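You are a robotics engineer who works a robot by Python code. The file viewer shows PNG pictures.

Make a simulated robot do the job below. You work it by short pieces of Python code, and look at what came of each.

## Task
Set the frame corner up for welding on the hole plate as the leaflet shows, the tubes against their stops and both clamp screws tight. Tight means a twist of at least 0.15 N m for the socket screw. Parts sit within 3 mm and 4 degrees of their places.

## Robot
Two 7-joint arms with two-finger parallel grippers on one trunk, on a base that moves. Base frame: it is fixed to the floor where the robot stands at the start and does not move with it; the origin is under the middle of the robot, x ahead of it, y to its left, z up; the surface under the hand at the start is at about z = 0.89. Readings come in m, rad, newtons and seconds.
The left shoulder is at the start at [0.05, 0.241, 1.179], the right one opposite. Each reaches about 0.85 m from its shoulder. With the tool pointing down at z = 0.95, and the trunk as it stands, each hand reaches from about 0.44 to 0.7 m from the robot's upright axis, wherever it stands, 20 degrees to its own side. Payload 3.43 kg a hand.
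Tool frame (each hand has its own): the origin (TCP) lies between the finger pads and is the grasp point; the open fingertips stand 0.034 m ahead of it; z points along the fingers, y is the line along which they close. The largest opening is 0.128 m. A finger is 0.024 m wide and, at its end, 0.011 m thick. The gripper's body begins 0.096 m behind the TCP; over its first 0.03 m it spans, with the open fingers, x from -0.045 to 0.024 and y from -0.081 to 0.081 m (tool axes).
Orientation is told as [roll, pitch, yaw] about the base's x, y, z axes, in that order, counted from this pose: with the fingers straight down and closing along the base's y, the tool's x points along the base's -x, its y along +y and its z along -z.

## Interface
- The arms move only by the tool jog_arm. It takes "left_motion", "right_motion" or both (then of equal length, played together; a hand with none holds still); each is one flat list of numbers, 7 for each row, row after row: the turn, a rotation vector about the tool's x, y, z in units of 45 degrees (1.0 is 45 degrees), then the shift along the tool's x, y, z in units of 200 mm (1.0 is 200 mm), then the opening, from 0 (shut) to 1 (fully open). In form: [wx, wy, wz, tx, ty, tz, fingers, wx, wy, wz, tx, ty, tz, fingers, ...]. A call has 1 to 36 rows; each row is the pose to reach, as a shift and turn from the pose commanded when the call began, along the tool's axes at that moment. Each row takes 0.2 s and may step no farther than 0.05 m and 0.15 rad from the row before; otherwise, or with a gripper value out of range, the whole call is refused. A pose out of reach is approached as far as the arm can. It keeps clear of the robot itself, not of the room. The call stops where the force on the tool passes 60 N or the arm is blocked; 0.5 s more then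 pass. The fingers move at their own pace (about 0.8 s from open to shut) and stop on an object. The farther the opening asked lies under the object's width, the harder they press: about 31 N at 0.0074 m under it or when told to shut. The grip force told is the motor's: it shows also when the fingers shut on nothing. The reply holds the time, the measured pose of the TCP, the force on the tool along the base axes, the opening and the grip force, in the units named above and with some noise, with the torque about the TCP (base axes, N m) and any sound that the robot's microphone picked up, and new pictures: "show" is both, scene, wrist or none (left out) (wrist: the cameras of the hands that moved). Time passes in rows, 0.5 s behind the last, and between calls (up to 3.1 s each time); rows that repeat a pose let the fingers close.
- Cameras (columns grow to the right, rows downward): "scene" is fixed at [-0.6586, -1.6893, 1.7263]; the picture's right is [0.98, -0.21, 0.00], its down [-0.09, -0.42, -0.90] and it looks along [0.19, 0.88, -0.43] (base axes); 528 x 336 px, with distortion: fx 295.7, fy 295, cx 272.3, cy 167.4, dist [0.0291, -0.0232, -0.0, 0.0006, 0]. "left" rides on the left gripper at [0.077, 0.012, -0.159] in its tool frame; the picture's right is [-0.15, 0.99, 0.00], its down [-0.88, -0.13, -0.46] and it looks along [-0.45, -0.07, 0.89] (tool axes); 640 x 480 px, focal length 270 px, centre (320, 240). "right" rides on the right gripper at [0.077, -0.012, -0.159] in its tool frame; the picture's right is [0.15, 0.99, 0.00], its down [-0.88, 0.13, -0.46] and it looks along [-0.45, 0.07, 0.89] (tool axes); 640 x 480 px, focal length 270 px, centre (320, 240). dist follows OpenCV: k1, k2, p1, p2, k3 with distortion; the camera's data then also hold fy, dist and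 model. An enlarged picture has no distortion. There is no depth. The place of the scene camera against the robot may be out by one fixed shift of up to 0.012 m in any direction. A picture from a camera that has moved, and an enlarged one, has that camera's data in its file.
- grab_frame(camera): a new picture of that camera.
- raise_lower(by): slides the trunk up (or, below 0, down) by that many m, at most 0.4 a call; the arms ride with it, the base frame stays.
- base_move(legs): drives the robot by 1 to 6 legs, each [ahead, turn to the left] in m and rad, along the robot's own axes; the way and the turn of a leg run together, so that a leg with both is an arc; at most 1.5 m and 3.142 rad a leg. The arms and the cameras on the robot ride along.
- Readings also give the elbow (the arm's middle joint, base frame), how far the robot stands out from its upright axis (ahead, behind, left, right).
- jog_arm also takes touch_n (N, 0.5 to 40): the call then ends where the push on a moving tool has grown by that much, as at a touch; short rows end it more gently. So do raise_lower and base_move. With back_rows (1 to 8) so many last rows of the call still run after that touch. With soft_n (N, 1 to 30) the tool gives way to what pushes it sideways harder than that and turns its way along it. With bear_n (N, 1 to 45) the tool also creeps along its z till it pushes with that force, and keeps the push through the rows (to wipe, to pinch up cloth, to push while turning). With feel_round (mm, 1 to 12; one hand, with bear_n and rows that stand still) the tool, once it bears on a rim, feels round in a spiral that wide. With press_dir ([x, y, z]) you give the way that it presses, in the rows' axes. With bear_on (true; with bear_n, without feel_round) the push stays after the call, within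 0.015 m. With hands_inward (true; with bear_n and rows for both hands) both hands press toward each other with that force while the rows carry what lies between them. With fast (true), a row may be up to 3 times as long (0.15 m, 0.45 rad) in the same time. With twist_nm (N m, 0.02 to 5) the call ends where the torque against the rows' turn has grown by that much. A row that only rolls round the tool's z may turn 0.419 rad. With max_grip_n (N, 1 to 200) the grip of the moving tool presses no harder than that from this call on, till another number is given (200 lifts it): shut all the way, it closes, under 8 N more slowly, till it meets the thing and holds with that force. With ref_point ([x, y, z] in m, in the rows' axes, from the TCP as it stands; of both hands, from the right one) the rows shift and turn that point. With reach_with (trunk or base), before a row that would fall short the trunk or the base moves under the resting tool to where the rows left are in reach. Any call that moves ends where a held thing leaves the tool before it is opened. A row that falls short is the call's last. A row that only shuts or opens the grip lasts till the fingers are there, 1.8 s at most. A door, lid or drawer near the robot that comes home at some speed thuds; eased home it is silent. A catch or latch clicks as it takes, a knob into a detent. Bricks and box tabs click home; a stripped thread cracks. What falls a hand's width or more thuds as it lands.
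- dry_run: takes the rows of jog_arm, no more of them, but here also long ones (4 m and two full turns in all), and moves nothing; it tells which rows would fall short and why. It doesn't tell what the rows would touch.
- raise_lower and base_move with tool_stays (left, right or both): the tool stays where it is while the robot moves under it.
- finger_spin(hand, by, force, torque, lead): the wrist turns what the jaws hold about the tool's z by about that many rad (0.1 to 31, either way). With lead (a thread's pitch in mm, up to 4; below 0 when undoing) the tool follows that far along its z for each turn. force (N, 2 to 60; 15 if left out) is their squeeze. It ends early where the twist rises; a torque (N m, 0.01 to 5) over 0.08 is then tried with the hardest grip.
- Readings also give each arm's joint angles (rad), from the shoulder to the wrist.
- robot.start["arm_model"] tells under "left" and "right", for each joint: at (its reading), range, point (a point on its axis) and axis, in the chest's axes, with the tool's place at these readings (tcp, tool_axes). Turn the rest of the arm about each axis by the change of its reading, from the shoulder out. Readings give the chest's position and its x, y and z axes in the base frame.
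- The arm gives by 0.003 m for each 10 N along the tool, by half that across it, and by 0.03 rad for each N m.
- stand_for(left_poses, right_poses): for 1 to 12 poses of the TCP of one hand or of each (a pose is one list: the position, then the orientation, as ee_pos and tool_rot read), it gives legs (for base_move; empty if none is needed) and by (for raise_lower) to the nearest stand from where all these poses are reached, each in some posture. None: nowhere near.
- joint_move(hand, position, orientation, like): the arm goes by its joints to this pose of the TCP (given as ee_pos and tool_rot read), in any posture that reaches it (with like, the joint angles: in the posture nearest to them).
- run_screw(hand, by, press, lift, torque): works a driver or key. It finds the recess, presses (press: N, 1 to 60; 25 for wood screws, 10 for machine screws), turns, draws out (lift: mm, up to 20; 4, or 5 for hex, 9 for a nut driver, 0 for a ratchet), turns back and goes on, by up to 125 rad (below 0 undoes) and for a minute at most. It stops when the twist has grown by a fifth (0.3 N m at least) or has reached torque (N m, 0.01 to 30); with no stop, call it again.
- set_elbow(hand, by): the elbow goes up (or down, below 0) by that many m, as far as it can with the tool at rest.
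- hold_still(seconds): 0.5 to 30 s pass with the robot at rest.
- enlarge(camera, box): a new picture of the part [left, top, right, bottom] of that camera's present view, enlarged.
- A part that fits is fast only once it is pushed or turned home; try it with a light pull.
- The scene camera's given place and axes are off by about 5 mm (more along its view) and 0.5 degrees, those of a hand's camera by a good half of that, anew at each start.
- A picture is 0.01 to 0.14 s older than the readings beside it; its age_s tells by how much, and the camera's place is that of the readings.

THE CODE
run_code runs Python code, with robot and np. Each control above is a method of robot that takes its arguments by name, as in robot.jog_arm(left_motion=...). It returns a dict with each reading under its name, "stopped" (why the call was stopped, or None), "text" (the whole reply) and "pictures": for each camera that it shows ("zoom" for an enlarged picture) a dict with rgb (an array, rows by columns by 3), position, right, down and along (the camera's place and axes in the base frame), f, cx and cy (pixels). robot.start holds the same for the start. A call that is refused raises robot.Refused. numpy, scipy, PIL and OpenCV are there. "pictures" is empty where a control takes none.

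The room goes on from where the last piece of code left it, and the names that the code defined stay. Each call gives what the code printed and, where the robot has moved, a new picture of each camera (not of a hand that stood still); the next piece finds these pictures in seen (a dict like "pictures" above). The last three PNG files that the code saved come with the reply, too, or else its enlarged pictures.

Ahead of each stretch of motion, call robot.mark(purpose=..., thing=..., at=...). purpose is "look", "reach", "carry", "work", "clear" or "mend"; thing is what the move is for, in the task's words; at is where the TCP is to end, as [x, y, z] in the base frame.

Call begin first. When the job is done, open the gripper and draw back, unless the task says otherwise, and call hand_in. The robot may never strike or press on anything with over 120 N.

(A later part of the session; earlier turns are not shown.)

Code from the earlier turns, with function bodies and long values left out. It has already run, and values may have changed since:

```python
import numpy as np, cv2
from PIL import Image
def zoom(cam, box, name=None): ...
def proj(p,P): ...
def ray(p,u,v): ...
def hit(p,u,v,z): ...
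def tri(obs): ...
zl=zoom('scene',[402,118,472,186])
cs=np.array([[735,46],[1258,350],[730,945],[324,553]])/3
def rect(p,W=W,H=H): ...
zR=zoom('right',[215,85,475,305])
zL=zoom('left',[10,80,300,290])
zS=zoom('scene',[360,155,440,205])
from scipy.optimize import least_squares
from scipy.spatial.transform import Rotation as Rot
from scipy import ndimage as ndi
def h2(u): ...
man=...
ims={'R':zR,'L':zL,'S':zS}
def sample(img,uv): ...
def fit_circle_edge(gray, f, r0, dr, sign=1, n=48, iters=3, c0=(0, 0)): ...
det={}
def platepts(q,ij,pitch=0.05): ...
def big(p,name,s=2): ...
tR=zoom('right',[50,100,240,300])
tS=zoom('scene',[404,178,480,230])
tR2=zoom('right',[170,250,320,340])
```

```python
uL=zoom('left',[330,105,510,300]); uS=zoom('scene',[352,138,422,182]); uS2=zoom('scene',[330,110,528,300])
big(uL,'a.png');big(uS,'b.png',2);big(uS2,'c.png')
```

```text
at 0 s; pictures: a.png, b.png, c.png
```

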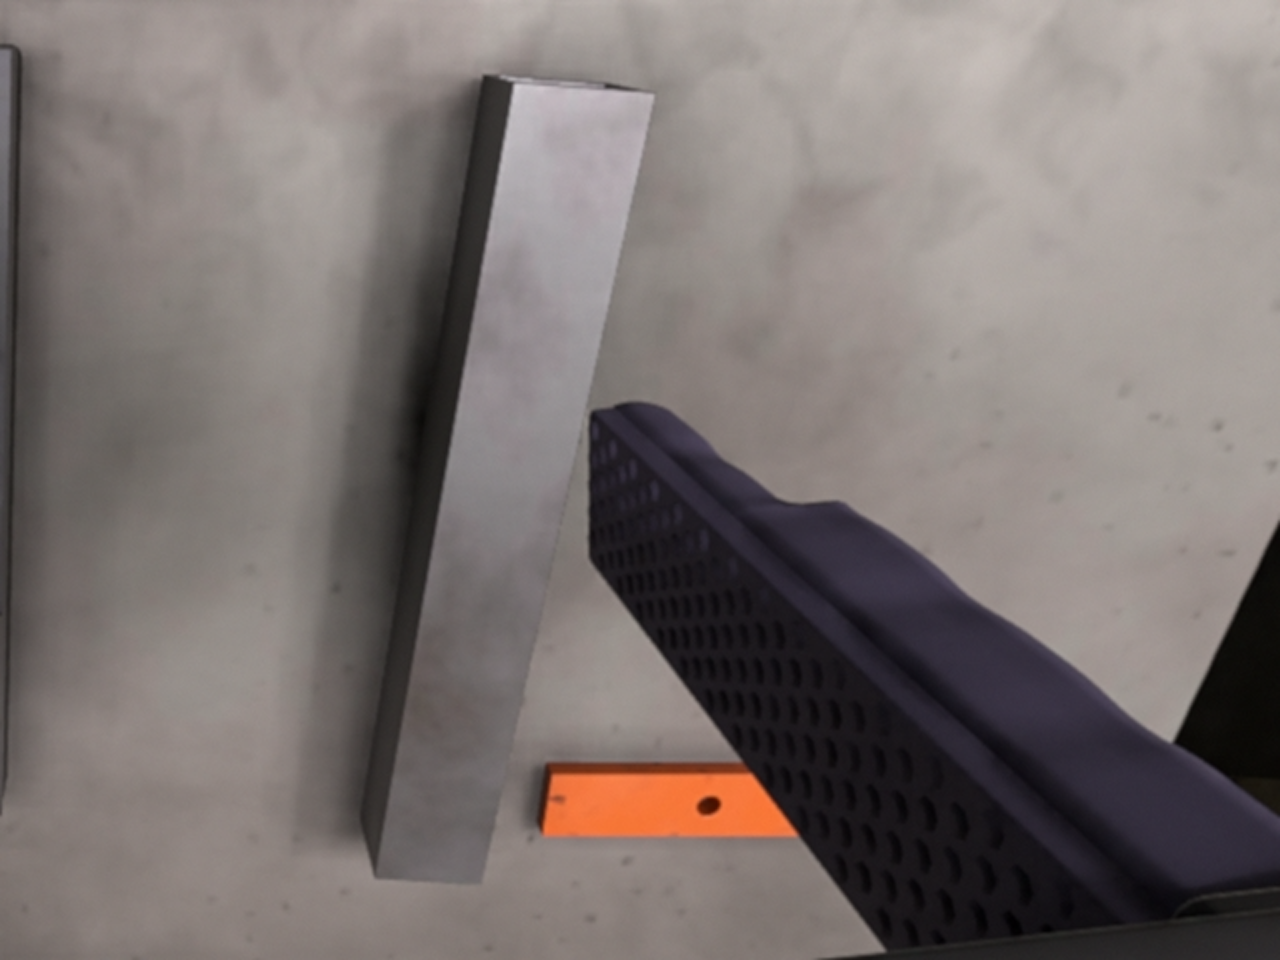

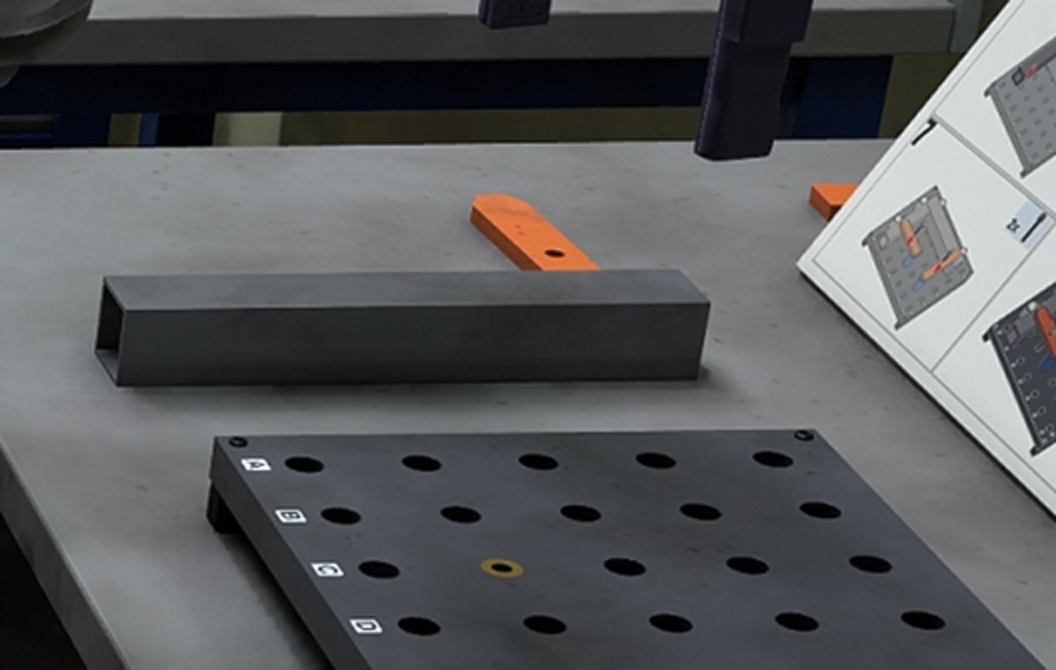

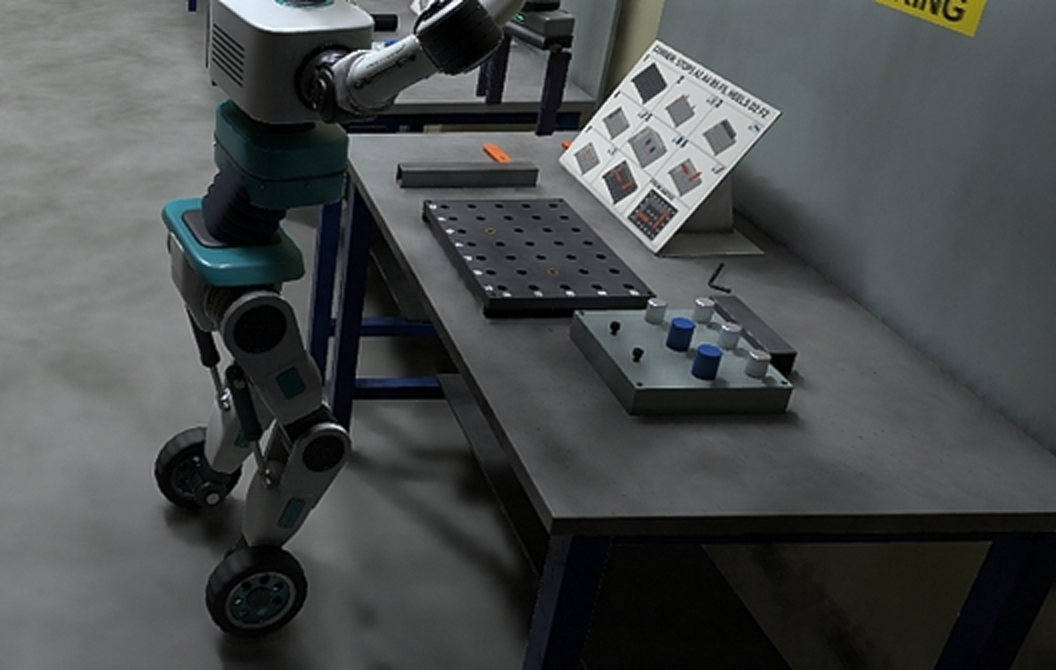

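```python
# redo scene detections with wider tolerance
c='S'
Hm=cv2.getPerspectiveTransform(np.float32(list(man[c].keys()))*50,np.float32([h2(v) for v in man[c].values()]))
g=ims[c]['rgb'].astype(float).mean(2); det[c]={}
for i in range(7):
    for j in range(5):
        f=lambda q:cv2.perspectiveTransform((q+[i*50,j*50])[None].astype(np.float64),Hm)[0]
        if (i,j) in((2,1),(5,2)): continue
        cc,r,e=fit_circle_edge(g,f,8,4)
        if e<0.8 and abs(r-8)<1: det[c][(i,j)]=(f(cc[None])[0],r)
print(len(det[c]))
def adj(p,d):
    q=dict(p); R=Rot.from_rotvec(d[3:6]).as_matrix()
    q['position']=p['position']+d[:3]
    for k in('right','down','along'): q[k]=R@p[k]
    return q
def res(x):
    out=[]
    for n,c in enumerate('RLS'):
        d=x[4+6*n:10+6*n]
        ij=np.array(list(det[c].keys())); uv=np.array([v[0] for v in det[c].values()])
        out.append(((proj(adj(ims[c],d),platepts(x[:4],ij))-uv)/0.15).ravel())
        s=(0.008,0.006) if c=='S' else (0.002,0.004)
        out.append(d[:3]/s[0]); out.append(d[3:]/s[1])
    return np.concatenate(out)
s=least_squares(res,np.r_[0.3275,-0.111,0.893,-0.212,np.zeros(18)])
print(s.x[:4],s.x[4:].reshape(3,6).round(4),np.std(s.fun))
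PL=s.x[:4].copy(); D0={c:s.x[4+6*n:10+6*n] for n,c in enumerate('RLS')}
aR=adj(tR,D0['R']);aS=adj(tS,D0['S']);aR2=adj(tR2,D0['R']);aL=adj(uL,D0['L']);aS2=adj(uS,D0['S']);aL0=adj(zL,D0['L']);aS3=adj(uS2,D0['S'])
EX=np.array([np.sin(PL[3]),-np.cos(PL[3]),0]); EY=np.array([np.cos(PL[3]),np.sin(PL[3]),0])
def toP(X): 
    X=np.array(X)-PL[:3]; return np.round(np.array([X@EX,X@EY,X[2]])*1000,1)
def T(name,*o):
    X,e=tri([(p,*h2(uv)) for p,uv in o]); print(name,X.round(4),toP(X),e); return X
T('tray c1',(aR,(271,44)),(aS,(340,543)))
T('tray c2',(aR,(932,279)),(aS,(113,259)))
T('tray b1',(aR,(384,40)),(aS,(317,640)))
T('tray b2',(aR,(978,257)),(aS,(95,349)))
T('screw1',(aR,(456,226)),(aS,(346,402)))
T('screw2',(aR,(693,307)),(aS,(263,304)))
T('heel1',(aR,(287,428)),(aS,(609,403)))
T('heel2',(aR,(522,502)),(aS,(512,303)))
T('stop1',(aR,(316,607)),(aS,(794,418)))
T('stop2',(aR,(530,671)),(aS,(689,317)))
T('stop3',(aR,(756,560)),(aS,(418,226)))
T('tube s a',(aR2,(361,343)),(aS,(609,205)))
T('tube s b',(aR2,(333,468)),(aS,(705,204)))
T('tube l a',(aL,(513,84)),(aS2,(124,310)))
T('tube l b',(aL,(654,93)),(aS2,(104,277)))
T('tube l c',(aL,(377,877)),(aS2,(710,303)))
T('tube l d',(aL,(482,883)),(aS2,(680,270)))
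T('tube l e',(aL,(483,75)),(aS2,(117,385)))
T('strap hole',(aL,(708,805)),(aS2,(554,253)))
```

```text
33
[ 0.32739919 -0.11152162  0.89444733 -0.20961123] [[-0.0015  0.0009  0.0016 -0.0016 -0.0034  0.0018]
 [ 0.0014 -0.0013 -0.0018 -0.0026  0.0024  0.0019]
 [ 0.0009  0.0063  0.0034  0.0041  0.0123 -0.0011]] 0.44782429013752595
tray c1 [ 0.2855 -0.6956  0.8989] [580.1  80.6   4.4] [array([-0.1,  0. ]), array([-0. , -0.1])]
tray c2 [ 0.3267 -0.5002  0.8994] [380.4  80.2   5. ] [array([-0.3,  0.2]), array([-0.3, -0.1])]
tray b1 [ 0.2859 -0.695   0.8547] [579.4  80.8 -39.7] [array([-0.6,  0.9]), array([-1. ,  0.1])]
tray b2 [ 0.3271 -0.5003  0.8556] [380.3  80.6 -38.9] [array([-0.3,  0.2]), array([-0.3, -0.1])]
screw1 [ 0.3275 -0.638   0.9171] [514.9 109.7  22.6] [array([-0. , -0.1]), array([ 0.1, -0.2])]
screw2 [ 0.3423 -0.569   0.9169] [444.4 109.8  22.4] [array([-0.2,  0.2]), array([-0.2, -0.1])]
heel1 [ 0.3937 -0.6882  0.9386] [550.3 184.8  44.1] [array([-0.6,  0.6]), array([-0.7,  0.1])]
heel2 [ 0.4083 -0.6198  0.9385] [480.3 184.9  44. ] [array([-0.5,  0.5]), array([-0.5,  0.1])]
stop1 [ 0.4621 -0.7026  0.9308] [550.1 254.7  36.4] [array([-0.8,  0.9]), array([-1. ,  0.4])]
stop2 [ 0.4766 -0.6342  0.9311] [480.2 254.7  36.6] [array([-0.6,  0.7]), array([-0.7,  0.2])]
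stop3 [ 0.4219 -0.5512  0.9313] [410.4 183.9  36.8] [array([-0.8,  1. ]), array([-1.1,  0.3])]
tube s a [ 0.5646 -0.5001  0.8932] [330.7 312.9  -1.2] [array([-0.2, -0. ]), array([-0. , -0.1])]
tube s b [ 0.604  -0.5085  0.8928] [330.8 353.1  -1.6] [array([-0.9,  1.2]), array([-0.7,  0.3])]
tube l a [0.3324 0.0607 0.8934] [-169.5  -31.    -1. ] [array([ 0.4, -0.8]), array([ 0.5, -0.1])]
tube l b [0.3409 0.0991 0.8934] [-208.8  -30.6   -1. ] [array([-0.3,  0.5]), array([-0.3, -0.2])]
tube l c [0.597  0.0054 0.893 ] [-170.5  239.4   -1.4] [array([-0.1,  0.5]), array([-0.3,  0. ])]
tube l d [0.6058 0.0437 0.8928] [-209.7  240.    -1.7] [array([-0.2,  1. ]), array([-0.7,  0.2])]
tube l e [0.3327 0.0604 0.8555] [-169.3  -30.6  -39. ] [array([-0.1,  0.3]), array([-0.2, -0.2])]
strap hole [0.6024 0.1362 0.8644] [-299.5  217.4  -30. ] [array([-0.1,  0.3]), array([-0.2, -0.1])]
at 0 s; pictures: none, as the robot has not moved
```

```python
def W(x,y,z=0): return PL[:3]+EX*x/1000+EY*y/1000+np.array([0,0,z/1000])
ZT=PL[2]-0.04
def Hh(name,p,uv,z):
    X=hit(p,*h2(uv),z); print(name,X.round(4),toP(X)); return X
Hh('strap2 a',aS2,(811,185),ZT+0.01);Hh('strap2 b',aS2,(811,200),ZT);Hh('strap2 c',aS2,(858,184),ZT+0.01);Hh('strap2 d',aS2,(829,204),ZT+0.01)
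for uv in ((473,203),(478,194),(503,194),(526,202),(537,268),(598,268)): Hh('strap1',aS2,uv,ZT+0.01)
for uv in ((549,772),(543,836),(750,772),(795,837)): Hh('strap1 L',aL,uv,ZT+0.01)
Hh('strap1 Lb',aL,(547,763),ZT)
Hh('leaf bl',aS2,(798,270),ZT);Hh('leaf br',aS,(413,55),ZT);Hh('leaf back',aS,(811,51),ZT)
Hh('key',aS,(653,88),ZT+.003);Hh('key',aS,(606,160),ZT+.003);Hh('key',aS,(685,186),ZT+.003)
Hh('tube s end',aS,(928,412),ZT+.04);Hh('tube s end',aS,(828,412),ZT+.04)
Hh('table',aS3,(551,517),ZT);Hh('table',aS3,(347,133),ZT)
azl=adj(zl,D0['S'])
# leaflet top corners: in the vertical planes of the bottom corners
for c0,xp in ((cs[0],None),(cs[1],None)):
    d=ray(azl,*c0)
    for xx in (-130,-100,170,200):
        t=(xx/1000-(azl['position']-PL[:3])@EX)/(d@EX); print(xx,toP(azl['position']+t*d))
u=zoom('scene',[385,142,415,162]); big(u,'a.png')
```

```text
strap2 a [0.7769 0.1856 0.8644] [-384.2  377.9  -30. ]
strap2 b [0.7813 0.1891 0.8544] [-388.5  381.4  -40. ]
strap2 c [0.8006 0.1812 0.8644] [-384.8  402.   -30. ]
strap2 d [0.7703 0.1608 0.8644] [-358.6  376.5  -30. ]
strap1 [0.5992 0.2043 0.8644] [-365.5  200.1  -30. ]
strap1 [0.608  0.2146 0.8644] [-377.4  206.6  -30. ]
strap1 [0.6202 0.2116 0.8644] [-377.   219.2  -30. ]
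strap1 [0.6255 0.1992 0.8644] [-366.  227.  -30.]
strap1 [0.5843 0.1212 0.8644] [-281.1  202.8  -30. ]
strap1 [0.6128 0.1143 0.8644] [-280.2  232.2  -30. ]
strap1 L [0.5786 0.076  0.8644] [-235.7  206.7  -30. ]
strap1 L [0.6076 0.0735 0.8644] [-239.3  235.6  -30. ]
strap1 L [0.5893 0.1513 0.8644] [-311.6  201.5  -30. ]
strap1 L [0.6219 0.1703 0.8644] [-337.   229.4  -30. ]
strap1 Lb [0.5809 0.0779 0.8544] [-238.   208.6  -40. ]
leaf bl [0.7205 0.1097 0.8544] [-298.2  338.4  -40. ]
leaf br [ 0.6335 -0.3021  0.8544] [122.7 339.1 -40. ]
leaf back [ 0.8192 -0.3421  0.8544] [123.2 529.  -40. ]
key [ 0.7149 -0.3611  0.8574] [163.5 431.  -37. ]
key [ 0.6447 -0.4146  0.8574] [230.4 373.4 -37. ]
key [ 0.6618 -0.4427  0.8574] [254.4 396.  -37. ]
tube s end [ 0.5674 -0.6656  0.8944] [492.  350.1   0. ]
tube s end [ 0.5302 -0.657   0.8944] [491.3 311.9   0. ]
table [ 0.0653 -0.8476  0.8544] [ 774.5 -103.2  -40. ]
table [0.3568 0.372  0.8544] [-479.   -71.8  -40. ]
-130 [-130.   395.5  273.9]
-100 [-100.   379.   282.9]
170 [170.  230.2 363.9]
200 [200.  213.6 372.9]
-130 [-130.   663.5  128.5]
-100 [-100.   642.6  139.9]
170 [170.  455.1 241.8]
200 [200.  434.3 253.1]
at 0 s; pictures: a.png
```

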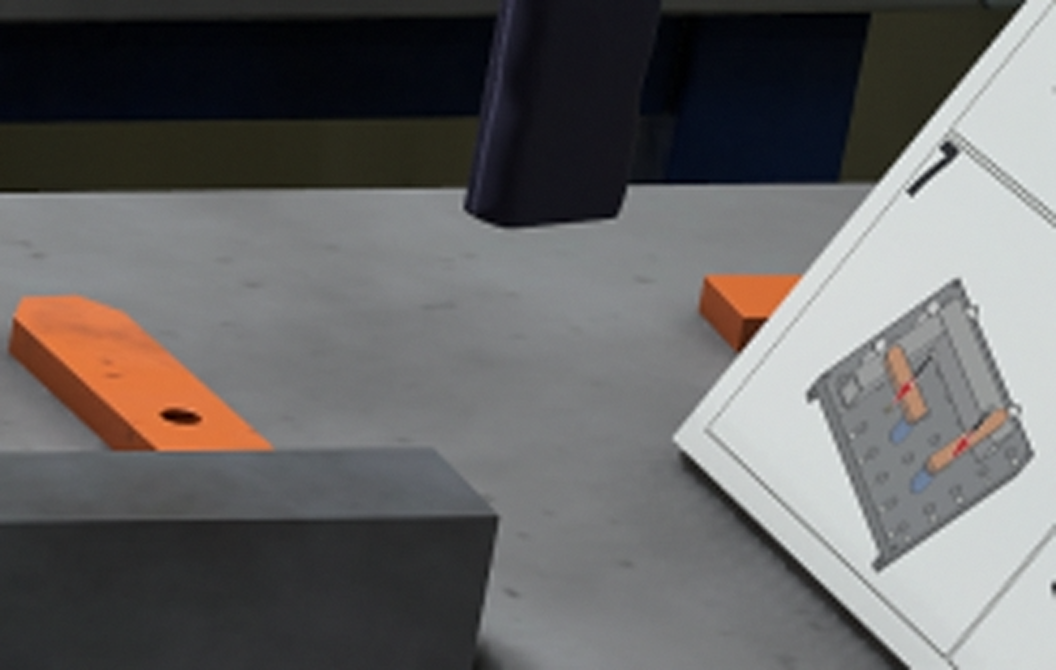

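```python
AM=robot.start['arm_model']
R0=np.array([[-1,0,0],[0,1,0],[0,0,-1.]])
def rpy2R(r): return Rot.from_euler('xyz',r).as_matrix()@R0
def R2rpy(R): return Rot.from_matrix(R@R0.T).as_euler('xyz')
def rotv(a,t):
    K=np.array([[0,-a[2],a[1]],[a[2],0,-a[0]],[-a[1],a[0],0]]); return np.eye(3)+np.sin(t)*K+(1-np.cos(t))*K@K
def fk(h,q,full=False):
    m=AM[h]; R=np.eye(3); t=np.zeros(3); pts=[];axs=[]
    for i in range(7):
        a=np.array(m['axis'][i]);a=a/np.linalg.norm(a);p=np.array(m['point'][i])
        pts.append(R@p+t);axs.append(R@a)
        Ri=rotv(a,q[i]-m['at'][i]); t=R@(p-Ri@p)+t; R=R@Ri
    P=R@np.array(m['tcp'])+t; Rt=R@np.array(m['tool_axes']).T
    return (P,Rt,np.array(pts),np.array(axs)) if full else (P,Rt)
print(fk('right',robot.start['right_joint angles']))
yaw0=PL[3]
def pose(x,y,z,yawdeg): return [*W(x,y,z),0,0,yaw0+np.radians(yawdeg)]
tests={'R stop1':('right',(550,255,45)),'R stop2':('right',(480,255,45)),'R stop4':('right',(410,255,45)),'R A2':('right',(0,50,40)),'R A4':('right',(0,150,40)),'R B5':('right',(50,200,40)),'R F2':('right',(250,50,40)),'R D2':('right',(150,50,40)),'R C2':('right',(100,50,85)),'R F3':('right',(250,100,85)),'R tube':('right',(411,333,0)),'R tubeplace':('right',(32,82,40)),'R screw':('right',(445,110,50)),
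'L tube':('left',(-190,105,0)),'L tubeplace':('left',(147,168,40)),'L strap1':('left',(-280,217,-4)),'L strap2':('left',(-371,410,-4)),'L C2':('left',(100,50,76)),'L F3':('left',(250,100,76))}
for k,(h,p) in tests.items():
    o=[]
    for yw in (-90,0,90):
        r=robot.stand_for(**{h+'_poses':[pose(*p,yw)]})
        o.append(r['text'] if 'legs' not in r else (r['legs'],r['by']))
    print(k,o)
```

```text
(array([ 0.29891866, -0.32339434, -0.00211999]), array([[-9.99999541e-01, -9.96242670e-04,  7.79231319e-04],
       [-9.96099530e-04,  1.00000014e+00, -2.14900532e-05],
       [-7.78569527e-04, -2.24263590e-05, -1.00000004e+00]]))
R stop1 [([[0.0, -1.571], [0.225, 0.0], [0.0, 1.571]], 0.0), ([[0.0, -1.571], [0.225, 0.0], [0.0, 1.571]], 0.0), ([[0.0, -1.571], [0.225, 0.0], [0.0, 1.571]], 0.0)]
R stop2 [([[0.0, -0.785], [0.1061, 0.0], [0.0, 0.785]], 0.0), ([[0.0, -0.785], [0.1061, 0.0], [0.0, 0.785]], 0.0), ([[0.0, -0.785], [0.1061, 0.0], [0.0, 0.785]], 0.0)]
R stop4 [([[0.075, 0.0]], 0.0), ([[0.075, 0.0]], 0.0), ([[0.075, 0.0]], 0.0)]
R A2 [([[-0.075, 0.0]], 0.0), ([[-0.075, 0.0]], 0.0), ([[-0.075, 0.0]], 0.0)]
R A4 [([], 0.0), ([], 0.0), ([], 0.0)]
R B5 [([], 0.0), ([], 0.0), ([], 0.0)]
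R F2 [([], 0.0), ([], 0.0), ([], 0.0)]
R D2 [([], 0.0), ([], 0.0), ([], 0.0)]
R C2 [([], 0.0), ([], 0.0), ([], 0.0)]
R F3 [([], 0.0), ([], 0.0), ([], 0.0)]
R tube [([[0.0, -1.571], [0.225, 0.0], [0.0, 1.833]], 0.0), ([[0.0, -1.571], [0.225, 0.0], [0.0, 1.833]], 0.0), ([[0.0, -1.571], [0.225, 0.0], [0.0, 1.833]], 0.0)]
R tubeplace [([], 0.0), ([], 0.0), ([], 0.0)]
R screw [([], 0.0), ([], 0.0), ([], 0.0)]
L tube [([], 0.0), ([], 0.0), ([], 0.0)]
L tubeplace [([[0.0, -1.107], [0.1677, 0.0], [0.0, 0.845]], 0.0), ([[0.0, -1.107], [0.1677, 0.0], [0.0, 0.845]], 0.0), ([[0.0, -1.107], [0.1677, 0.0], [0.0, 0.845]], 0.0)]
L strap1 [([[0.075, 0.0]], 0.0), ([[0.075, 0.0]], 0.0), ([[0.075, 0.0]], 0.0)]
L strap2 [([[0.0, 1.107], [0.1677, 0.0], [0.0, -2.677]], -0.1), ([[0.0, 1.107], [0.1677, 0.0], [0.0, -2.677]], -0.1), ([[0.0, 1.107], [0.1677, 0.0], [0.0, -2.677]], -0.1)]
L C2 [([[0.0, -0.785], [0.1061, 0.0], [0.0, 0.785]], 0.0), ([[0.0, -0.785], [0.1061, 0.0], [0.0, 0.785]], 0.0), ([[0.0, -0.785], [0.1061, 0.0], [0.0, 0.785]], 0.0)]
L F3 [([[0.0, -1.107], [0.1677, 0.0], [0.0, 0.845]], 0.0), ([[0.0, -1.107], [0.1677, 0.0], [0.0, 0.845]], 0.0), ([[0.0, -1.107], [0.1677, 0.0], [0.0, 0.845]], 0.0)]
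at 0 s; pictures: scene
```

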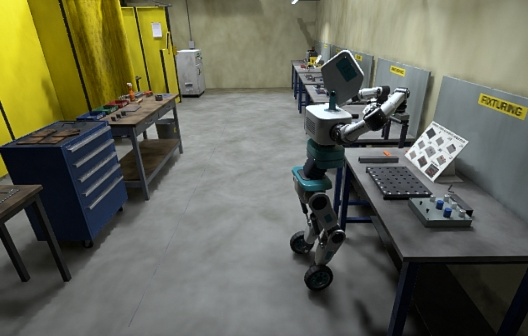

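```python
LIM=np.array(AM['right']['range'])
def ik(h,P,R,q0,it=60,pull=0.0):
    q=np.array(q0,float)
    for k in range(it):
        p,Rt,pts,axs=fk(h,q,True)
        e=np.r_[P-p,0.3*Rot.from_matrix(R@Rt.T).as_rotvec()]
        if np.linalg.norm(e)<1e-5: break
        J=np.vstack([np.cross(axs,p-pts).T,0.3*axs.T])
        dq=J.T@np.linalg.solve(J@J.T+1e-4*np.eye(6),e)
        dq*=min(1,0.4/np.abs(dq).max()); q=q+dq
    return q,np.linalg.norm(e)
def selfmotion(h,P,R,q0,n=70,step=0.08):
    out=[]
    q,e=ik(h,P,R,q0)
    if e>1e-3: return out
    for sg in (1,-1):
        qq=q.copy();prev=None
        for k in range(n):
            p,Rt,pts,axs=fk(h,qq,True)
            J=np.vstack([np.cross(axs,p-pts).T,0.3*axs.T]); v=np.linalg.svd(J)[2][-1]
            if prev is None: v=v*sg*np.sign(v[2]+1e-9)
            elif v@prev<0: v=-v
            prev=v; out.append((qq.copy(),pts[3].copy()))
            qq,e=ik(h,P,R,qq+step*v,it=5)
    return out
def marg(q,idx=range(6)):
    idx=list(idx); return np.minimum(q-LIM[:,0],LIM[:,1]-q)[idx]
Q0={h:np.array(robot.start[h+'_joint angles']) for h in('left','right')}
# map of best margin over chest-frame positions, tool down (right arm); z of TCP relative to the chest
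import time
t0=time.time()
for dz in (-0.20,-0.25,-0.30,-0.35):
    print('dz',dz)
    for x in (0.28,0.33,0.38,0.45,0.55,0.62):
        row=[]
        for y in (0.15,0.05,-0.05,-0.15,-0.25,-0.35,-0.45,-0.55):
            sm=selfmotion('right',np.array([x,y,dz]),R0,[1.2,0.8,1.2,1.6,0,1.6,0],n=25,step=0.15)
            row.append('%5.2f'%max([marg(q).min() for q,e in sm]) if sm else '  -- ')
        print(x,' '.join(row))
print(time.time()-t0)
```

```text
dz -0.2
0.28 -1.81 -1.61 -1.43 -1.31 -1.26 -1.33  0.31  0.53
0.33 -1.89 -1.69 -1.53 -1.42 -1.39 -1.44 -1.55  0.49
0.38 -1.98 -1.78 -1.63 -1.54 -1.51 -1.55 -1.65  0.49
0.45 -2.16 -1.93 -1.79 -1.70 -1.68 -1.71 -1.81 -1.96
0.55   --  -2.25 -2.06 -1.97 -1.95 -1.98 -2.09 -2.30
0.62   --    --  -2.40 -2.24 -2.21 -2.26 -2.48   -- 
dz -0.25
0.28 -1.92 -1.74 -1.60 -1.50 -1.47 -1.52  0.31  0.54
0.33 -1.99 -1.81 -1.67 -1.59 -1.56 -1.60  0.29  0.50
0.38 -2.08 -1.89 -1.76 -1.68 -1.66 -1.69 -1.78  0.49
0.45 -2.24 -2.03 -1.90 -1.82 -1.80 -1.83 -1.91 -2.06
0.55   --  -2.33 -2.15 -2.07 -2.04 -2.08 -2.18 -2.38
0.62   --    --  -2.48 -2.32 -2.29 -2.34 -2.54   -- 
dz -0.3
0.28 -2.04 -1.88 -1.77 -1.72 -1.70  0.06  0.32  0.52
0.33 -2.10 -1.94 -1.83 -1.77 -1.75 -1.78  0.29  0.50
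0.38 -2.19 -2.01 -1.90 -1.83 -1.82 -1.84  0.26  0.47
0.45 -2.35 -2.14 -2.02 -1.95 -1.93 -1.96 -2.04  0.49
0.55   --  -2.43 -2.26 -2.18 -2.15 -2.19 -2.28 -2.49
0.62   --    --  -2.59 -2.43 -2.39 -2.44 -2.69   -- 
dz -0.35
0.28 -2.17 -2.03 -1.96 -1.93 -0.17  0.06  0.32  0.50
0.33 -2.23 -2.08 -1.99 -1.95 -1.94  0.06  0.27  0.50
0.38 -2.31 -2.14 -2.05 -2.00 -1.98 -2.00  0.27  0.49
0.45 -2.47 -2.26 -2.15 -2.09 -2.08 -2.10 -2.17  0.50
0.55   --  -2.56 -2.38 -2.30 -2.28 -2.31 -2.40 -2.62
0.62   --    --  -2.82 -2.55 -2.52 -2.57   --    -- 
11.342438697814941
at 0 s; pictures: none, as the robot has not moved
```

```python
def wrapq(q):
    mid=LIM.mean(1); return (q-mid+np.pi)%(2*np.pi)-np.pi+mid
seedR=[Q0['right'],np.array([1.922,0.068,1.34,1.513,1.225,1.829,1.6])*[1,1,1,1,-1,1,1],np.array([1.0,0.8,1.2,1.5,-1.3,1.7,-1.5])]
def best(h,P,R,seeds,n=25):
    b=None
    for s0 in seeds:
        for q,e in selfmotion(h,P,R,s0,n=n,step=0.15):
            q=wrapq(q); m=marg(q).min()
            if b is None or m>b[0]: b=(m,q,e)
    return b
print(Q0)
for P in ([0.45,-0.3,-0.25],[0.38,-0.12,-0.25],[0.5,-0.1,-0.25],[0.35,-0.22,-0.2],[0.45,-0.6,-0.25]):
    for s0 in seedR:
        b=best('right',np.array(P),R0,[s0]); print(P,None if b is None else (round(b[0],2),b[1].round(2),b[2].round(2)))
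```

```text
{'left': array([ 1.922,  0.068, -1.34 ,  1.513, -1.225,  1.829, -1.609]), 'right': array([-0.005,  2.1  ,  0.578,  2.049, -0.831,  1.754, -2.431])}
[0.45, -0.3, -0.25] (np.float64(0.24), array([-0.92,  2.32,  0.63,  1.83, -1.22,  1.08, -2.43]), array([ 0.23, -0.46,  0.12]))
[0.45, -0.3, -0.25] (np.float64(-0.02), array([ 2.25, -0.42,  2.54,  1.83,  0.99,  0.89,  2.26]), array([ 0.29, -0.13,  0.17]))
[0.45, -0.3, -0.25] (np.float64(0.6), array([ 1.79,  1.02, -1.89,  1.83, -1.49,  1.41, -2.36]), array([ 0.23, -0.5 ,  0.03]))
[0.38, -0.12, -0.25] (np.float64(-0.04), array([-1.14,  2.6 ,  1.04,  2.05, -1.36,  1.15, -1.78]), array([ 0.3 , -0.39,  0.1 ]))
[0.38, -0.12, -0.25] (np.float64(-0.31), array([ 0.42, -0.7 ,  0.01,  2.05,  2.2 ,  2.31,  2.72]), array([ 0.16, -0.04, -0.21]))
[0.38, -0.12, -0.25] (np.float64(0.47), array([ 1.93,  0.57, -2.02,  2.05, -1.41,  1.22, -1.76]), array([ 0.31, -0.39,  0.09]))
[0.5, -0.1, -0.25] (np.float64(-0.2), array([-1.31,  2.76,  1.16,  1.51, -1.3 ,  1.28, -2.1 ]), array([ 0.34, -0.34,  0.07]))
[0.5, -0.1, -0.25] (np.float64(0.03), array([ 1.11,  0.3 , -0.94,  1.51, -2.08,  1.98, -2.19]), array([ 0.32, -0.32, -0.12]))
[0.5, -0.1, -0.25] (np.float64(0.63), array([ 1.73,  0.41, -1.85,  1.51, -1.41,  1.37, -2.08]), array([ 0.34, -0.35,  0.04]))
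[0.35, -0.22, -0.2] (np.float64(0.28), array([-0.79,  2.29,  0.81,  2.24, -1.25,  1.19, -2.02]), array([ 0.21, -0.47,  0.14]))
[0.35, -0.22, -0.2] (np.float64(-0.28), array([ 2.71, -0.64,  2.85,  2.24,  0.99,  0.87,  2.34]), array([ 0.17, -0.06,  0.22]))
[0.35, -0.22, -0.2] (np.float64(0.28), array([ 1.48,  1.01, -1.33,  2.24, -1.51,  1.73, -1.91]), array([ 0.23, -0.49, -0.01]))
[0.45, -0.6, -0.25] (np.float64(0.33), array([-0.83,  2.23,  0.02,  1.12, -0.68,  1.08,  2.76]), array([ 0.2 , -0.49,  0.11]))
[0.45, -0.6, -0.25] (np.float64(0.63), array([1.79, 0.23, 1.94, 1.12, 1.18, 1.3 , 1.89]), array([ 0.34, -0.33,  0.06]))
[0.45, -0.6, -0.25] (np.float64(0.54), array([ 1.78,  1.27, -1.92,  1.12, -1.45,  1.46,  2.98]), array([ 0.16, -0.53,  0.02]))
at 0 s; pictures: none, as the robot has not moved
```

```python
b1=zoom('scene',[275,130,445,300]); big(b1,'a.png',2.5)
b2=zoom('right',[320,0,640,240]); big(b2,'b.png',2)
ps=[robot.grab_frame(camera='right') for i in range(8)]
print(ps[0]['text'])
print(np.array([p['pictures']['right']['position'] for p in ps]))
print(np.array([p['pictures']['right']['along'] for p in ps]))
pl=robot.grab_frame(camera='left')['pictures']['left']
for uv in ((0,35),(300,59),(609,83)): print(toP(hit(adj(pl,D0['L']),*uv,ZT)))
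pr=ps[0]['pictures']['right']
for uv in ((170,1),(400,100),(639,208)): print(toP(hit(adj(pr,D0['R']),*uv,ZT)))
big(b1,'a.png',2.5);big(b2,'b.png',2)
```

```text
taken
[[ 0.2218 -0.3351  1.3347]
 [ 0.2218 -0.3351  1.3347]
 [ 0.2218 -0.3351  1.3347]
 [ 0.2218 -0.3351  1.3347]
 [ 0.2218 -0.3351  1.3347]
 [ 0.2218 -0.3351  1.3347]
 [ 0.2218 -0.3351  1.3347]
 [ 0.2218 -0.3351  1.3347]]
[[ 0.451   0.0681 -0.8899]
 [ 0.451   0.0681 -0.8899]
 [ 0.451   0.0681 -0.8899]
 [ 0.451   0.0681 -0.8899]
 [ 0.451   0.0681 -0.8899]
 [ 0.451   0.0681 -0.8899]
 [ 0.451   0.0681 -0.8899]
 [ 0.451   0.0681 -0.8899]]
[362.2 -99.  -40. ]
[-35.8 -98.5 -40. ]
[-471.6  -98.8  -40. ]
[ 476.1 -100.   -40. ]
[ 121.7 -103.1  -40. ]
[-388.   -99.9  -40. ]
at 0 s; pictures: a.png, b.png
```

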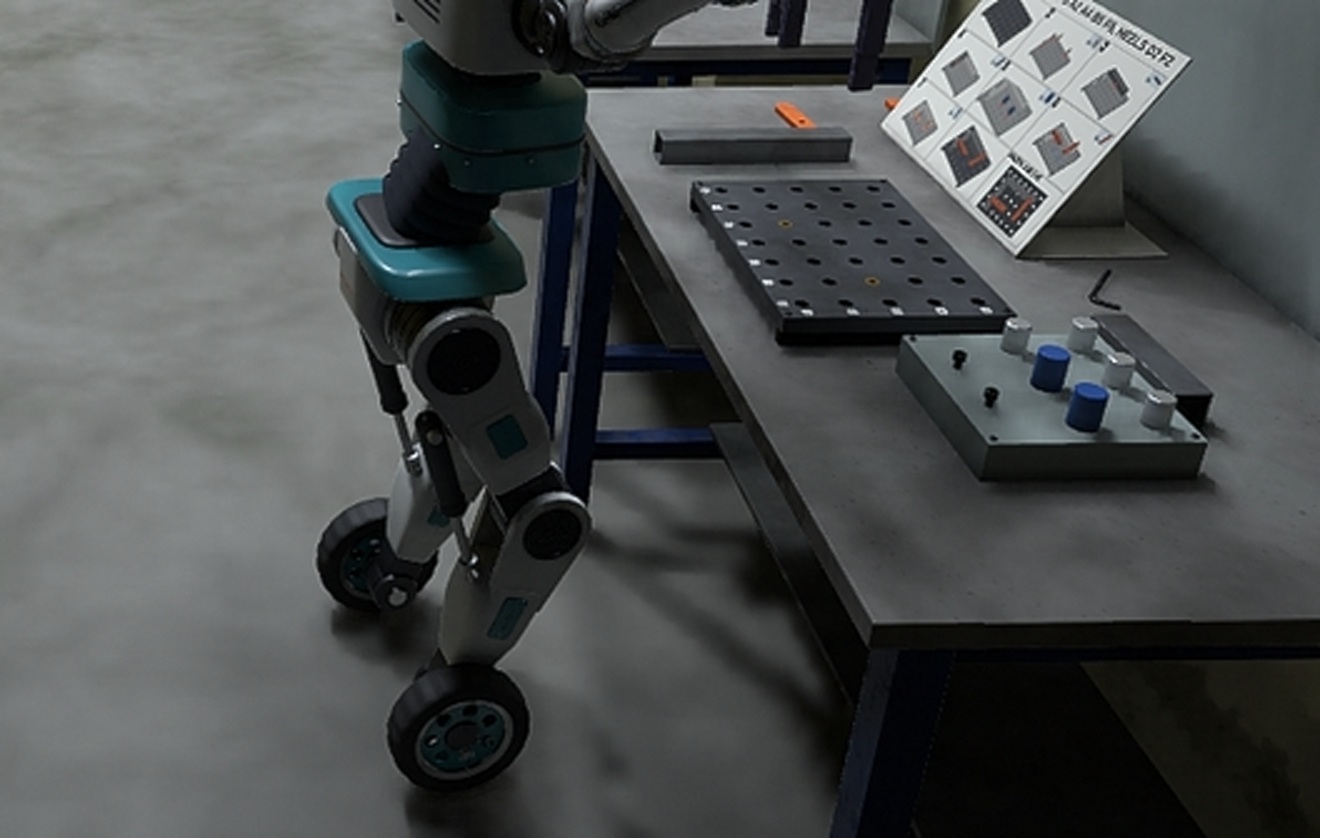

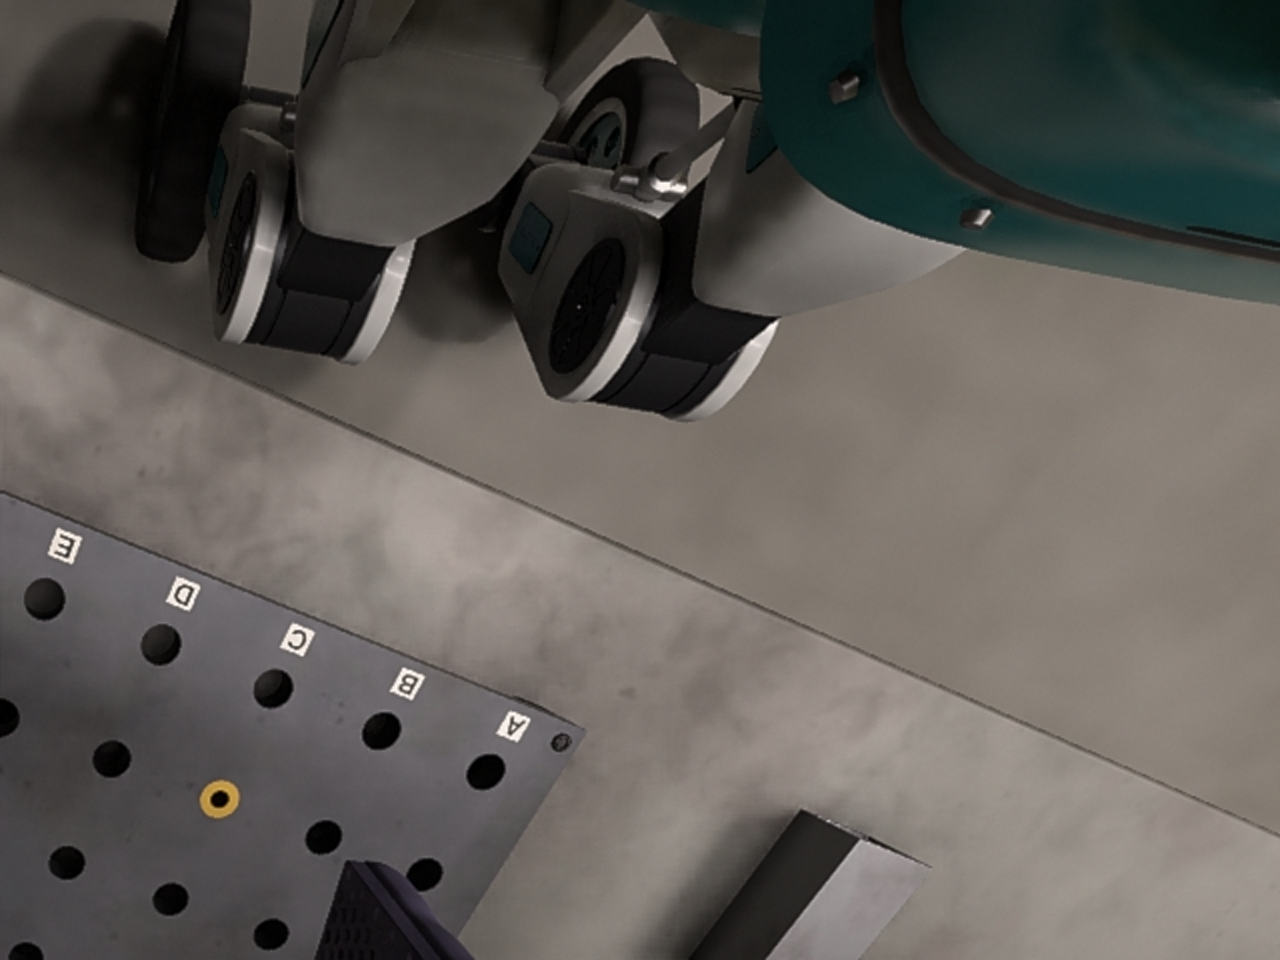

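```python
ab=adj(b1,D0['S'])
def aty(uv,y):
    d=ray(ab,*(np.array(uv)/2.5)); t=(y-ab['position'][1])/d[1]; return (ab['position']+t*d).round(3)
for n,uv,ys in (('waist front low',(578,183),(-0.08,-0.12)),('waist low',(480,192),(-0.08,-0.12)),('hip front',(525,288),(-0.15,-0.2)),('hip back',(385,297),(-0.15,-0.2)),('thigh top front',(512,335),(-0.15,-0.22)),('knee front',(591,520),(-0.15,-0.22)),('wheel bottom',(458,788),(-0.22,-0.28))):
    print(n,[aty(uv,y) for y in ys])
for z in (0.15,0.2,0.25,0.3):
    print(z,toP(hit(ab,711/2.5,424/2.5,z)),toP(hit(ab,850/2.5,700/2.5,z)))
print('leg',toP(hit(ab,585/2.5,520/2.5,0)))
# emulate other stands by posing the targets in the present chest frame
def emu(xc,yc,phi,p,yawdeg):
    O=W(xc,yc); O[2]=0; th=yaw0-np.radians(phi)
    X=Rot.from_euler('z',-th).apply(W(*p)-O); return [*X,0,0,yaw0+np.radians(yawdeg)-th]
seedA={'right':np.array([1.79,1.02,-1.89,1.83,-1.49,1.41,-1.0]),'left':Q0['left']}
for (xc,yc,phi) in ((40,-280,0),):
  for k,(h,p) in tests.items():
    for ph in ((phi,30) if k in('L strap2','L F3','L C2','L strap1','R C2','R F3','R screw') else (phi,)):
      e=emu(xc,yc,ph,p,-90 if h=='right' else 90)
      b=best(h,np.array(e[:3])-[0,0,1.178],rpy2R(e[3:]),[seedA[h]],n=15)
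      print(k,ph,np.round(e[:3],3),None if b is None else (round(b[0],2),b[1].round(2),b[2].round(2)))
```

```text
waist front low [array([ 0.138, -0.08 ,  0.911]), array([ 0.118, -0.12 ,  0.931])]
waist low [array([ 0.002, -0.08 ,  0.913]), array([-0.014, -0.12 ,  0.933])]
hip front [array([ 0.044, -0.15 ,  0.804]), array([ 0.021, -0.2  ,  0.834])]
hip back [array([-0.145, -0.15 ,  0.815]), array([-0.162, -0.2  ,  0.845])]
thigh top front [array([ 0.031, -0.15 ,  0.735]), array([-0.   , -0.22 ,  0.781])]
knee front [array([ 0.174, -0.15 ,  0.41 ]), array([ 0.136, -0.22 ,  0.47 ])]
wheel bottom [array([-0.028, -0.22 ,  0.011]), array([-0.054, -0.28 ,  0.082])]
0.15 [-539.2  242.1 -744.4] [ 154.2  236.1 -744.4]
0.2 [-467.   214.3 -694.4] [ 204.4  208.5 -694.4]
0.25 [-394.8  186.4 -644.4] [ 254.7  180.9 -644.4]
0.3 [-322.6  158.6 -594.4] [ 305.   153.3 -594.4]
leg [-4.504e+02  5.000e-01 -8.944e+02]
R stop1 0 [ 0.535 -0.51   0.939] (np.float64(0.55), array([ 1.8 ,  0.97, -2.01,  1.  , -1.32,  1.43, -1.58]), array([ 0.24, -0.49,  0.03]))
R stop2 0 [ 0.535 -0.44   0.939] (np.float64(0.56), array([ 1.82,  0.95, -2.  ,  1.21, -1.35,  1.41, -1.36]), array([ 0.24, -0.48,  0.04]))
R stop4 0 [ 0.535 -0.37   0.939] (np.float64(0.58), array([ 1.83,  0.89, -1.99,  1.35, -1.36,  1.4 , -1.16]), array([ 0.26, -0.47,  0.05]))
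R A2 0 [0.33  0.04  0.934] (np.float64(0.52), array([ 1.67,  0.11, -1.69,  1.86, -1.5 ,  1.44,  0.16]), array([ 0.36, -0.26,  0.03]))
R A4 0 [0.43  0.04  0.934] (np.float64(0.5), array([ 1.66,  0.09, -1.7 ,  1.5 , -1.48,  1.46, -0.17]), array([ 0.36, -0.25,  0.02]))
R B5 0 [ 0.48  -0.01   0.934] (np.float64(0.59), array([ 1.72,  0.19, -1.8 ,  1.42, -1.4 ,  1.4 , -0.37]), array([ 0.36, -0.28,  0.04]))
R F2 0 [ 0.33  -0.21   0.934] (np.float64(0.2), array([ 1.18,  0.97, -1.17,  2.32, -1.68,  1.77, -0.28]), array([ 0.23, -0.49, -0.07]))
R D2 0 [ 0.33  -0.11   0.934] (np.float64(0.3), array([ 1.8 ,  0.61, -1.83,  2.21, -1.5 ,  1.36, -0.  ]), array([ 0.31, -0.4 ,  0.05]))
R C2 0 [ 0.33  -0.06   0.979] (np.float64(0.4), array([ 1.87,  0.45, -1.74,  2.11, -1.35,  1.41,  0.05]), array([ 0.33, -0.36,  0.08]))
R C2 30 [0.316 0.113 0.979] (np.float64(0.28), array([ 1.74, -0.12, -1.59,  1.65, -1.41,  1.52, -0.34]), array([ 0.35, -0.19,  0.05]))
R F3 0 [ 0.38  -0.21   0.979] (np.float64(0.39), array([ 1.9 ,  0.92, -1.82,  2.12, -1.4 ,  1.48, -0.41]), array([ 0.24, -0.48,  0.06]))
R F3 30 [0.434 0.008 0.979] (np.float64(0.57), array([ 1.87,  0.17, -1.81,  1.57, -1.27,  1.39, -0.76]), array([ 0.35, -0.28,  0.09]))
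R tube 0 [ 0.613 -0.371  0.894] (np.float64(0.61), array([ 1.6 ,  0.59, -1.86,  0.78, -1.36,  1.39, -1.41]), array([ 0.32, -0.4 ,  0.  ]))
R tubeplace 0 [0.362 0.008 0.934] (np.float64(0.61), array([ 1.76,  0.21, -1.78,  1.85, -1.44,  1.36,  0.04]), array([ 0.35, -0.29,  0.05]))
R screw 0 [ 0.39  -0.405  0.944] (np.float64(0.51), array([ 1.99,  1.38, -2.03,  1.94, -1.52,  1.5 , -1.03]), array([ 0.12, -0.54,  0.02]))
R screw 30 [ 0.54  -0.156  0.944] (np.float64(0.63), array([ 1.79,  0.47, -1.92,  1.37, -1.32,  1.37, -1.25]), array([ 0.33, -0.36,  0.06]))
L tube 0 [0.385 0.23  0.894] (np.float64(0.41), array([ 1.31,  0.99, -1.43,  2.1 , -1.73,  1.58, -0.47]), array([ 0.23,  0.49, -0.05]))
L tubeplace 0 [ 0.448 -0.107  0.934] (np.float64(0.26), array([ 1.55, -0.14, -1.56,  1.18, -1.6 ,  1.57, -0.25]), array([ 0.35,  0.18, -0.01]))
L strap1 0 [0.497 0.32  0.89 ] (np.float64(0.67), array([ 1.68,  0.93, -1.89,  1.59, -1.51,  1.34, -0.93]), array([0.25, 0.48, 0.02]))
L strap1 30 [0.27  0.526 0.89 ] (np.float64(0.51), array([ 0.33,  2.02, -0.88,  2.  , -1.34,  0.95, -0.96]), array([0.02, 0.53, 0.12]))
L strap2 0 [0.69  0.411 0.89 ] None
L strap2 30 [0.392 0.701 0.89 ] (np.float64(0.63), array([ 1.66,  1.32, -1.94,  0.82, -1.36,  1.38, -1.57]), array([0.15, 0.54, 0.  ]))
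L C2 0 [ 0.33 -0.06  0.97] (np.float64(0.46), array([ 1.73,  0.06, -1.63,  1.79, -1.42,  1.49,  0.16]), array([0.36, 0.24, 0.05]))
L C2 30 [0.316 0.113 0.97 ] (np.float64(0.25), array([ 1.49,  0.64, -1.39,  2.26, -1.53,  1.72,  0.57]), array([ 0.31,  0.41, -0.02]))
L F3 0 [ 0.38 -0.21  0.97] (np.float64(-0.07), array([ 1.64, -0.47, -1.55,  0.96, -1.52,  1.6 , -0.14]), array([0.32, 0.08, 0.02]))
L F3 30 [0.434 0.008 0.97 ] (np.float64(0.62), array([ 1.85,  0.22, -1.82,  1.62, -1.3 ,  1.38,  0.29]), array([0.35, 0.29, 0.08]))
at 0 s; pictures: none, as the robot has not moved
```

```python
LAST={'r':robot.start}
LOG=[]
def meas(h,r=None):
    r=r or LAST['r']; return np.array(r[h+'_ee_pos'],float), rpy2R(r[h+'_tool_rot'])
def rowof(P0,Ra,P,R,op):
    return [*(Rot.from_matrix(Ra.T@R).as_rotvec()/(np.pi/4)),*(Ra.T@(np.array(P)-P0)/0.2),float(np.clip(op/0.128,0,1))]
def Ryaw(deg): return rpy2R([0,0,yaw0+np.radians(deg)])
P0,Ra=meas('right')
for d in (0.58,0.595,0.605):
    P=np.array([0.05+d*np.cos(0.6),-0.241-d*np.sin(0.6),0.95])
    print(d,robot.dry_run(right_motion=rowof(P0,Ra,P,rpy2R([0,0,-1.5]),0.05))['text'])
P0,Ra=meas('left')
for P in ([0.315,0.20,0.95],[0.315,0.30,0.95],[0.315,0.05,0.95],[0.37,-0.14,0.9]):
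    print(P,robot.dry_run(left_motion=rowof(P0,Ra,P,rpy2R([0,0,1.2]),0.05))['text'])
```

```text
0.58 every row is in reach
0.595 right hand would fall short: row 1 (row 1: joint 1 at its end (1 is at the shoulder); short by 0.007 m and 0.017 rad; another posture of the arm reaches the last pose; with reach_with the robot looks for a place from which the rows are in reach)
0.605 right hand would fall short: row 1 (row 1: joint 1 at its end (1 is at the shoulder); short by 0.018 m and 0.052 rad; another posture of the arm reaches the last pose; with reach_with the robot looks for a place from which the rows are in reach)
[0.315, 0.2, 0.95] every row is in reach
[0.315, 0.3, 0.95] every row is in reach
[0.315, 0.05, 0.95] every row is in reach
[0.37, -0.14, 0.9] every row is in reach
at 0 s; pictures: scene
```

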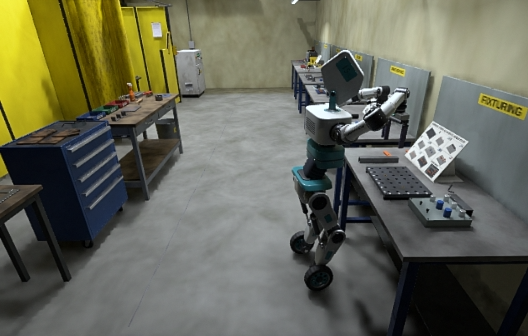

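```python
def note(r,show=True):
    LAST['r']=r; LOG.append({k:v for k,v in r.items() if k!='pictures'})
    if show:
        s='t=%.1f stop=%s'%(r['time_s'],r['stopped'])
        for h in('right','left'):
            if h+'_ee_pos' in r:
                s+='\n %s P%s rpy%s F%s M%s w=%.4f g=%.1f q%s'%(h[0],toP(r[h+'_ee_pos']),np.round(np.degrees(r[h+'_tool_rot'])-[0,0,np.degrees(yaw0)],1),r[h+'_force'],r[h+'_moment'],r[h+'_width'],r[h+'_grasp_force'],np.round(r[h+'_joint angles'],2))
        print(s)
    return r
hov=W(410,185,125)
robot.mark(purpose='reach',thing='stop',at=list(W(410,185,48)))
r=note(robot.base_move(legs=[[0.08,-0.21]])); print(r['text'])
def chest(r=None):
    r=r or LAST['r']; return np.array(r['chest position']),np.array(r['chest axes']).T
C,CA=chest()
b=best('right',CA.T@(hov-C),CA.T@Ryaw(-90),[seedA['right']],n=15); print(b)
```

```text
t=1.4 stop=None
 r P[271.6  39.2 281.6] rpy[0.2 0.  0.7] F[-0.5, 0.3, 0.0] M[0.0, -0.02, 0.02] w=0.1280 g=0.1 q[-0.    2.1   0.58  2.05 -0.83  1.76 -2.43]
 l P[ -7.1 108.1 242.2] rpy[-0.1  0.   0.7] F[0.0, -0.1, 0.5] M[-0.02, 0.02, 0.02] w=0.1282 g=0.1 q[ 1.92  0.07 -1.34  1.51 -1.23  1.83 -1.61]
time_s: 1.4
left_ee_pos: [0.4346, -0.1271, 1.1366]
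left_tool_rot: [-0.001, 0.0, -0.198]
left_force: [0.0, -0.1, 0.5]
left_moment: [-0.02, 0.02, 0.02]
left_width: 0.1282
left_grasp_force: 0.1
left_joint angles: [1.922, 0.066, -1.34, 1.511, -1.225, 1.829, -1.609]
left_elbow: [0.4639, 0.1641, 1.2895]
right_ee_pos: [0.3092, -0.3853, 1.176]
right_tool_rot: [0.003, 0.0, -0.198]
right_force: [-0.5, 0.3, 0.0]
right_moment: [0.0, -0.02, 0.02]
right_width: 0.128
right_grasp_force: 0.1
right_joint angles: [-0.005, 2.1, 0.578, 2.049, -0.831, 1.756, -2.431]
right_elbow: [0.0471, -0.5158, 1.3439]
trunk travel left (down, up): [-0.35, 0.051]
robot x, y, heading: [0.0775, -0.0086, -0.203]
stands out: [0.418, 0.28, 0.3, 0.578]
chest position: [0.0821, -0.0083, 1.1789]
chest axes: [[0.98, -0.199, -0.0004], [0.199, 0.98, 0.0003], [0.0003, -0.0004, 1.0]]
(np.float64(0.37850569000058165), array([ 2.16953982,  1.2518147 , -2.08461209,  1.58172861, -1.3926923 ,
        1.62862431, -1.27359122]), array([ 0.14950479, -0.53001226,  0.05592068]))
at 1 s; pictures: scene, right, left
```

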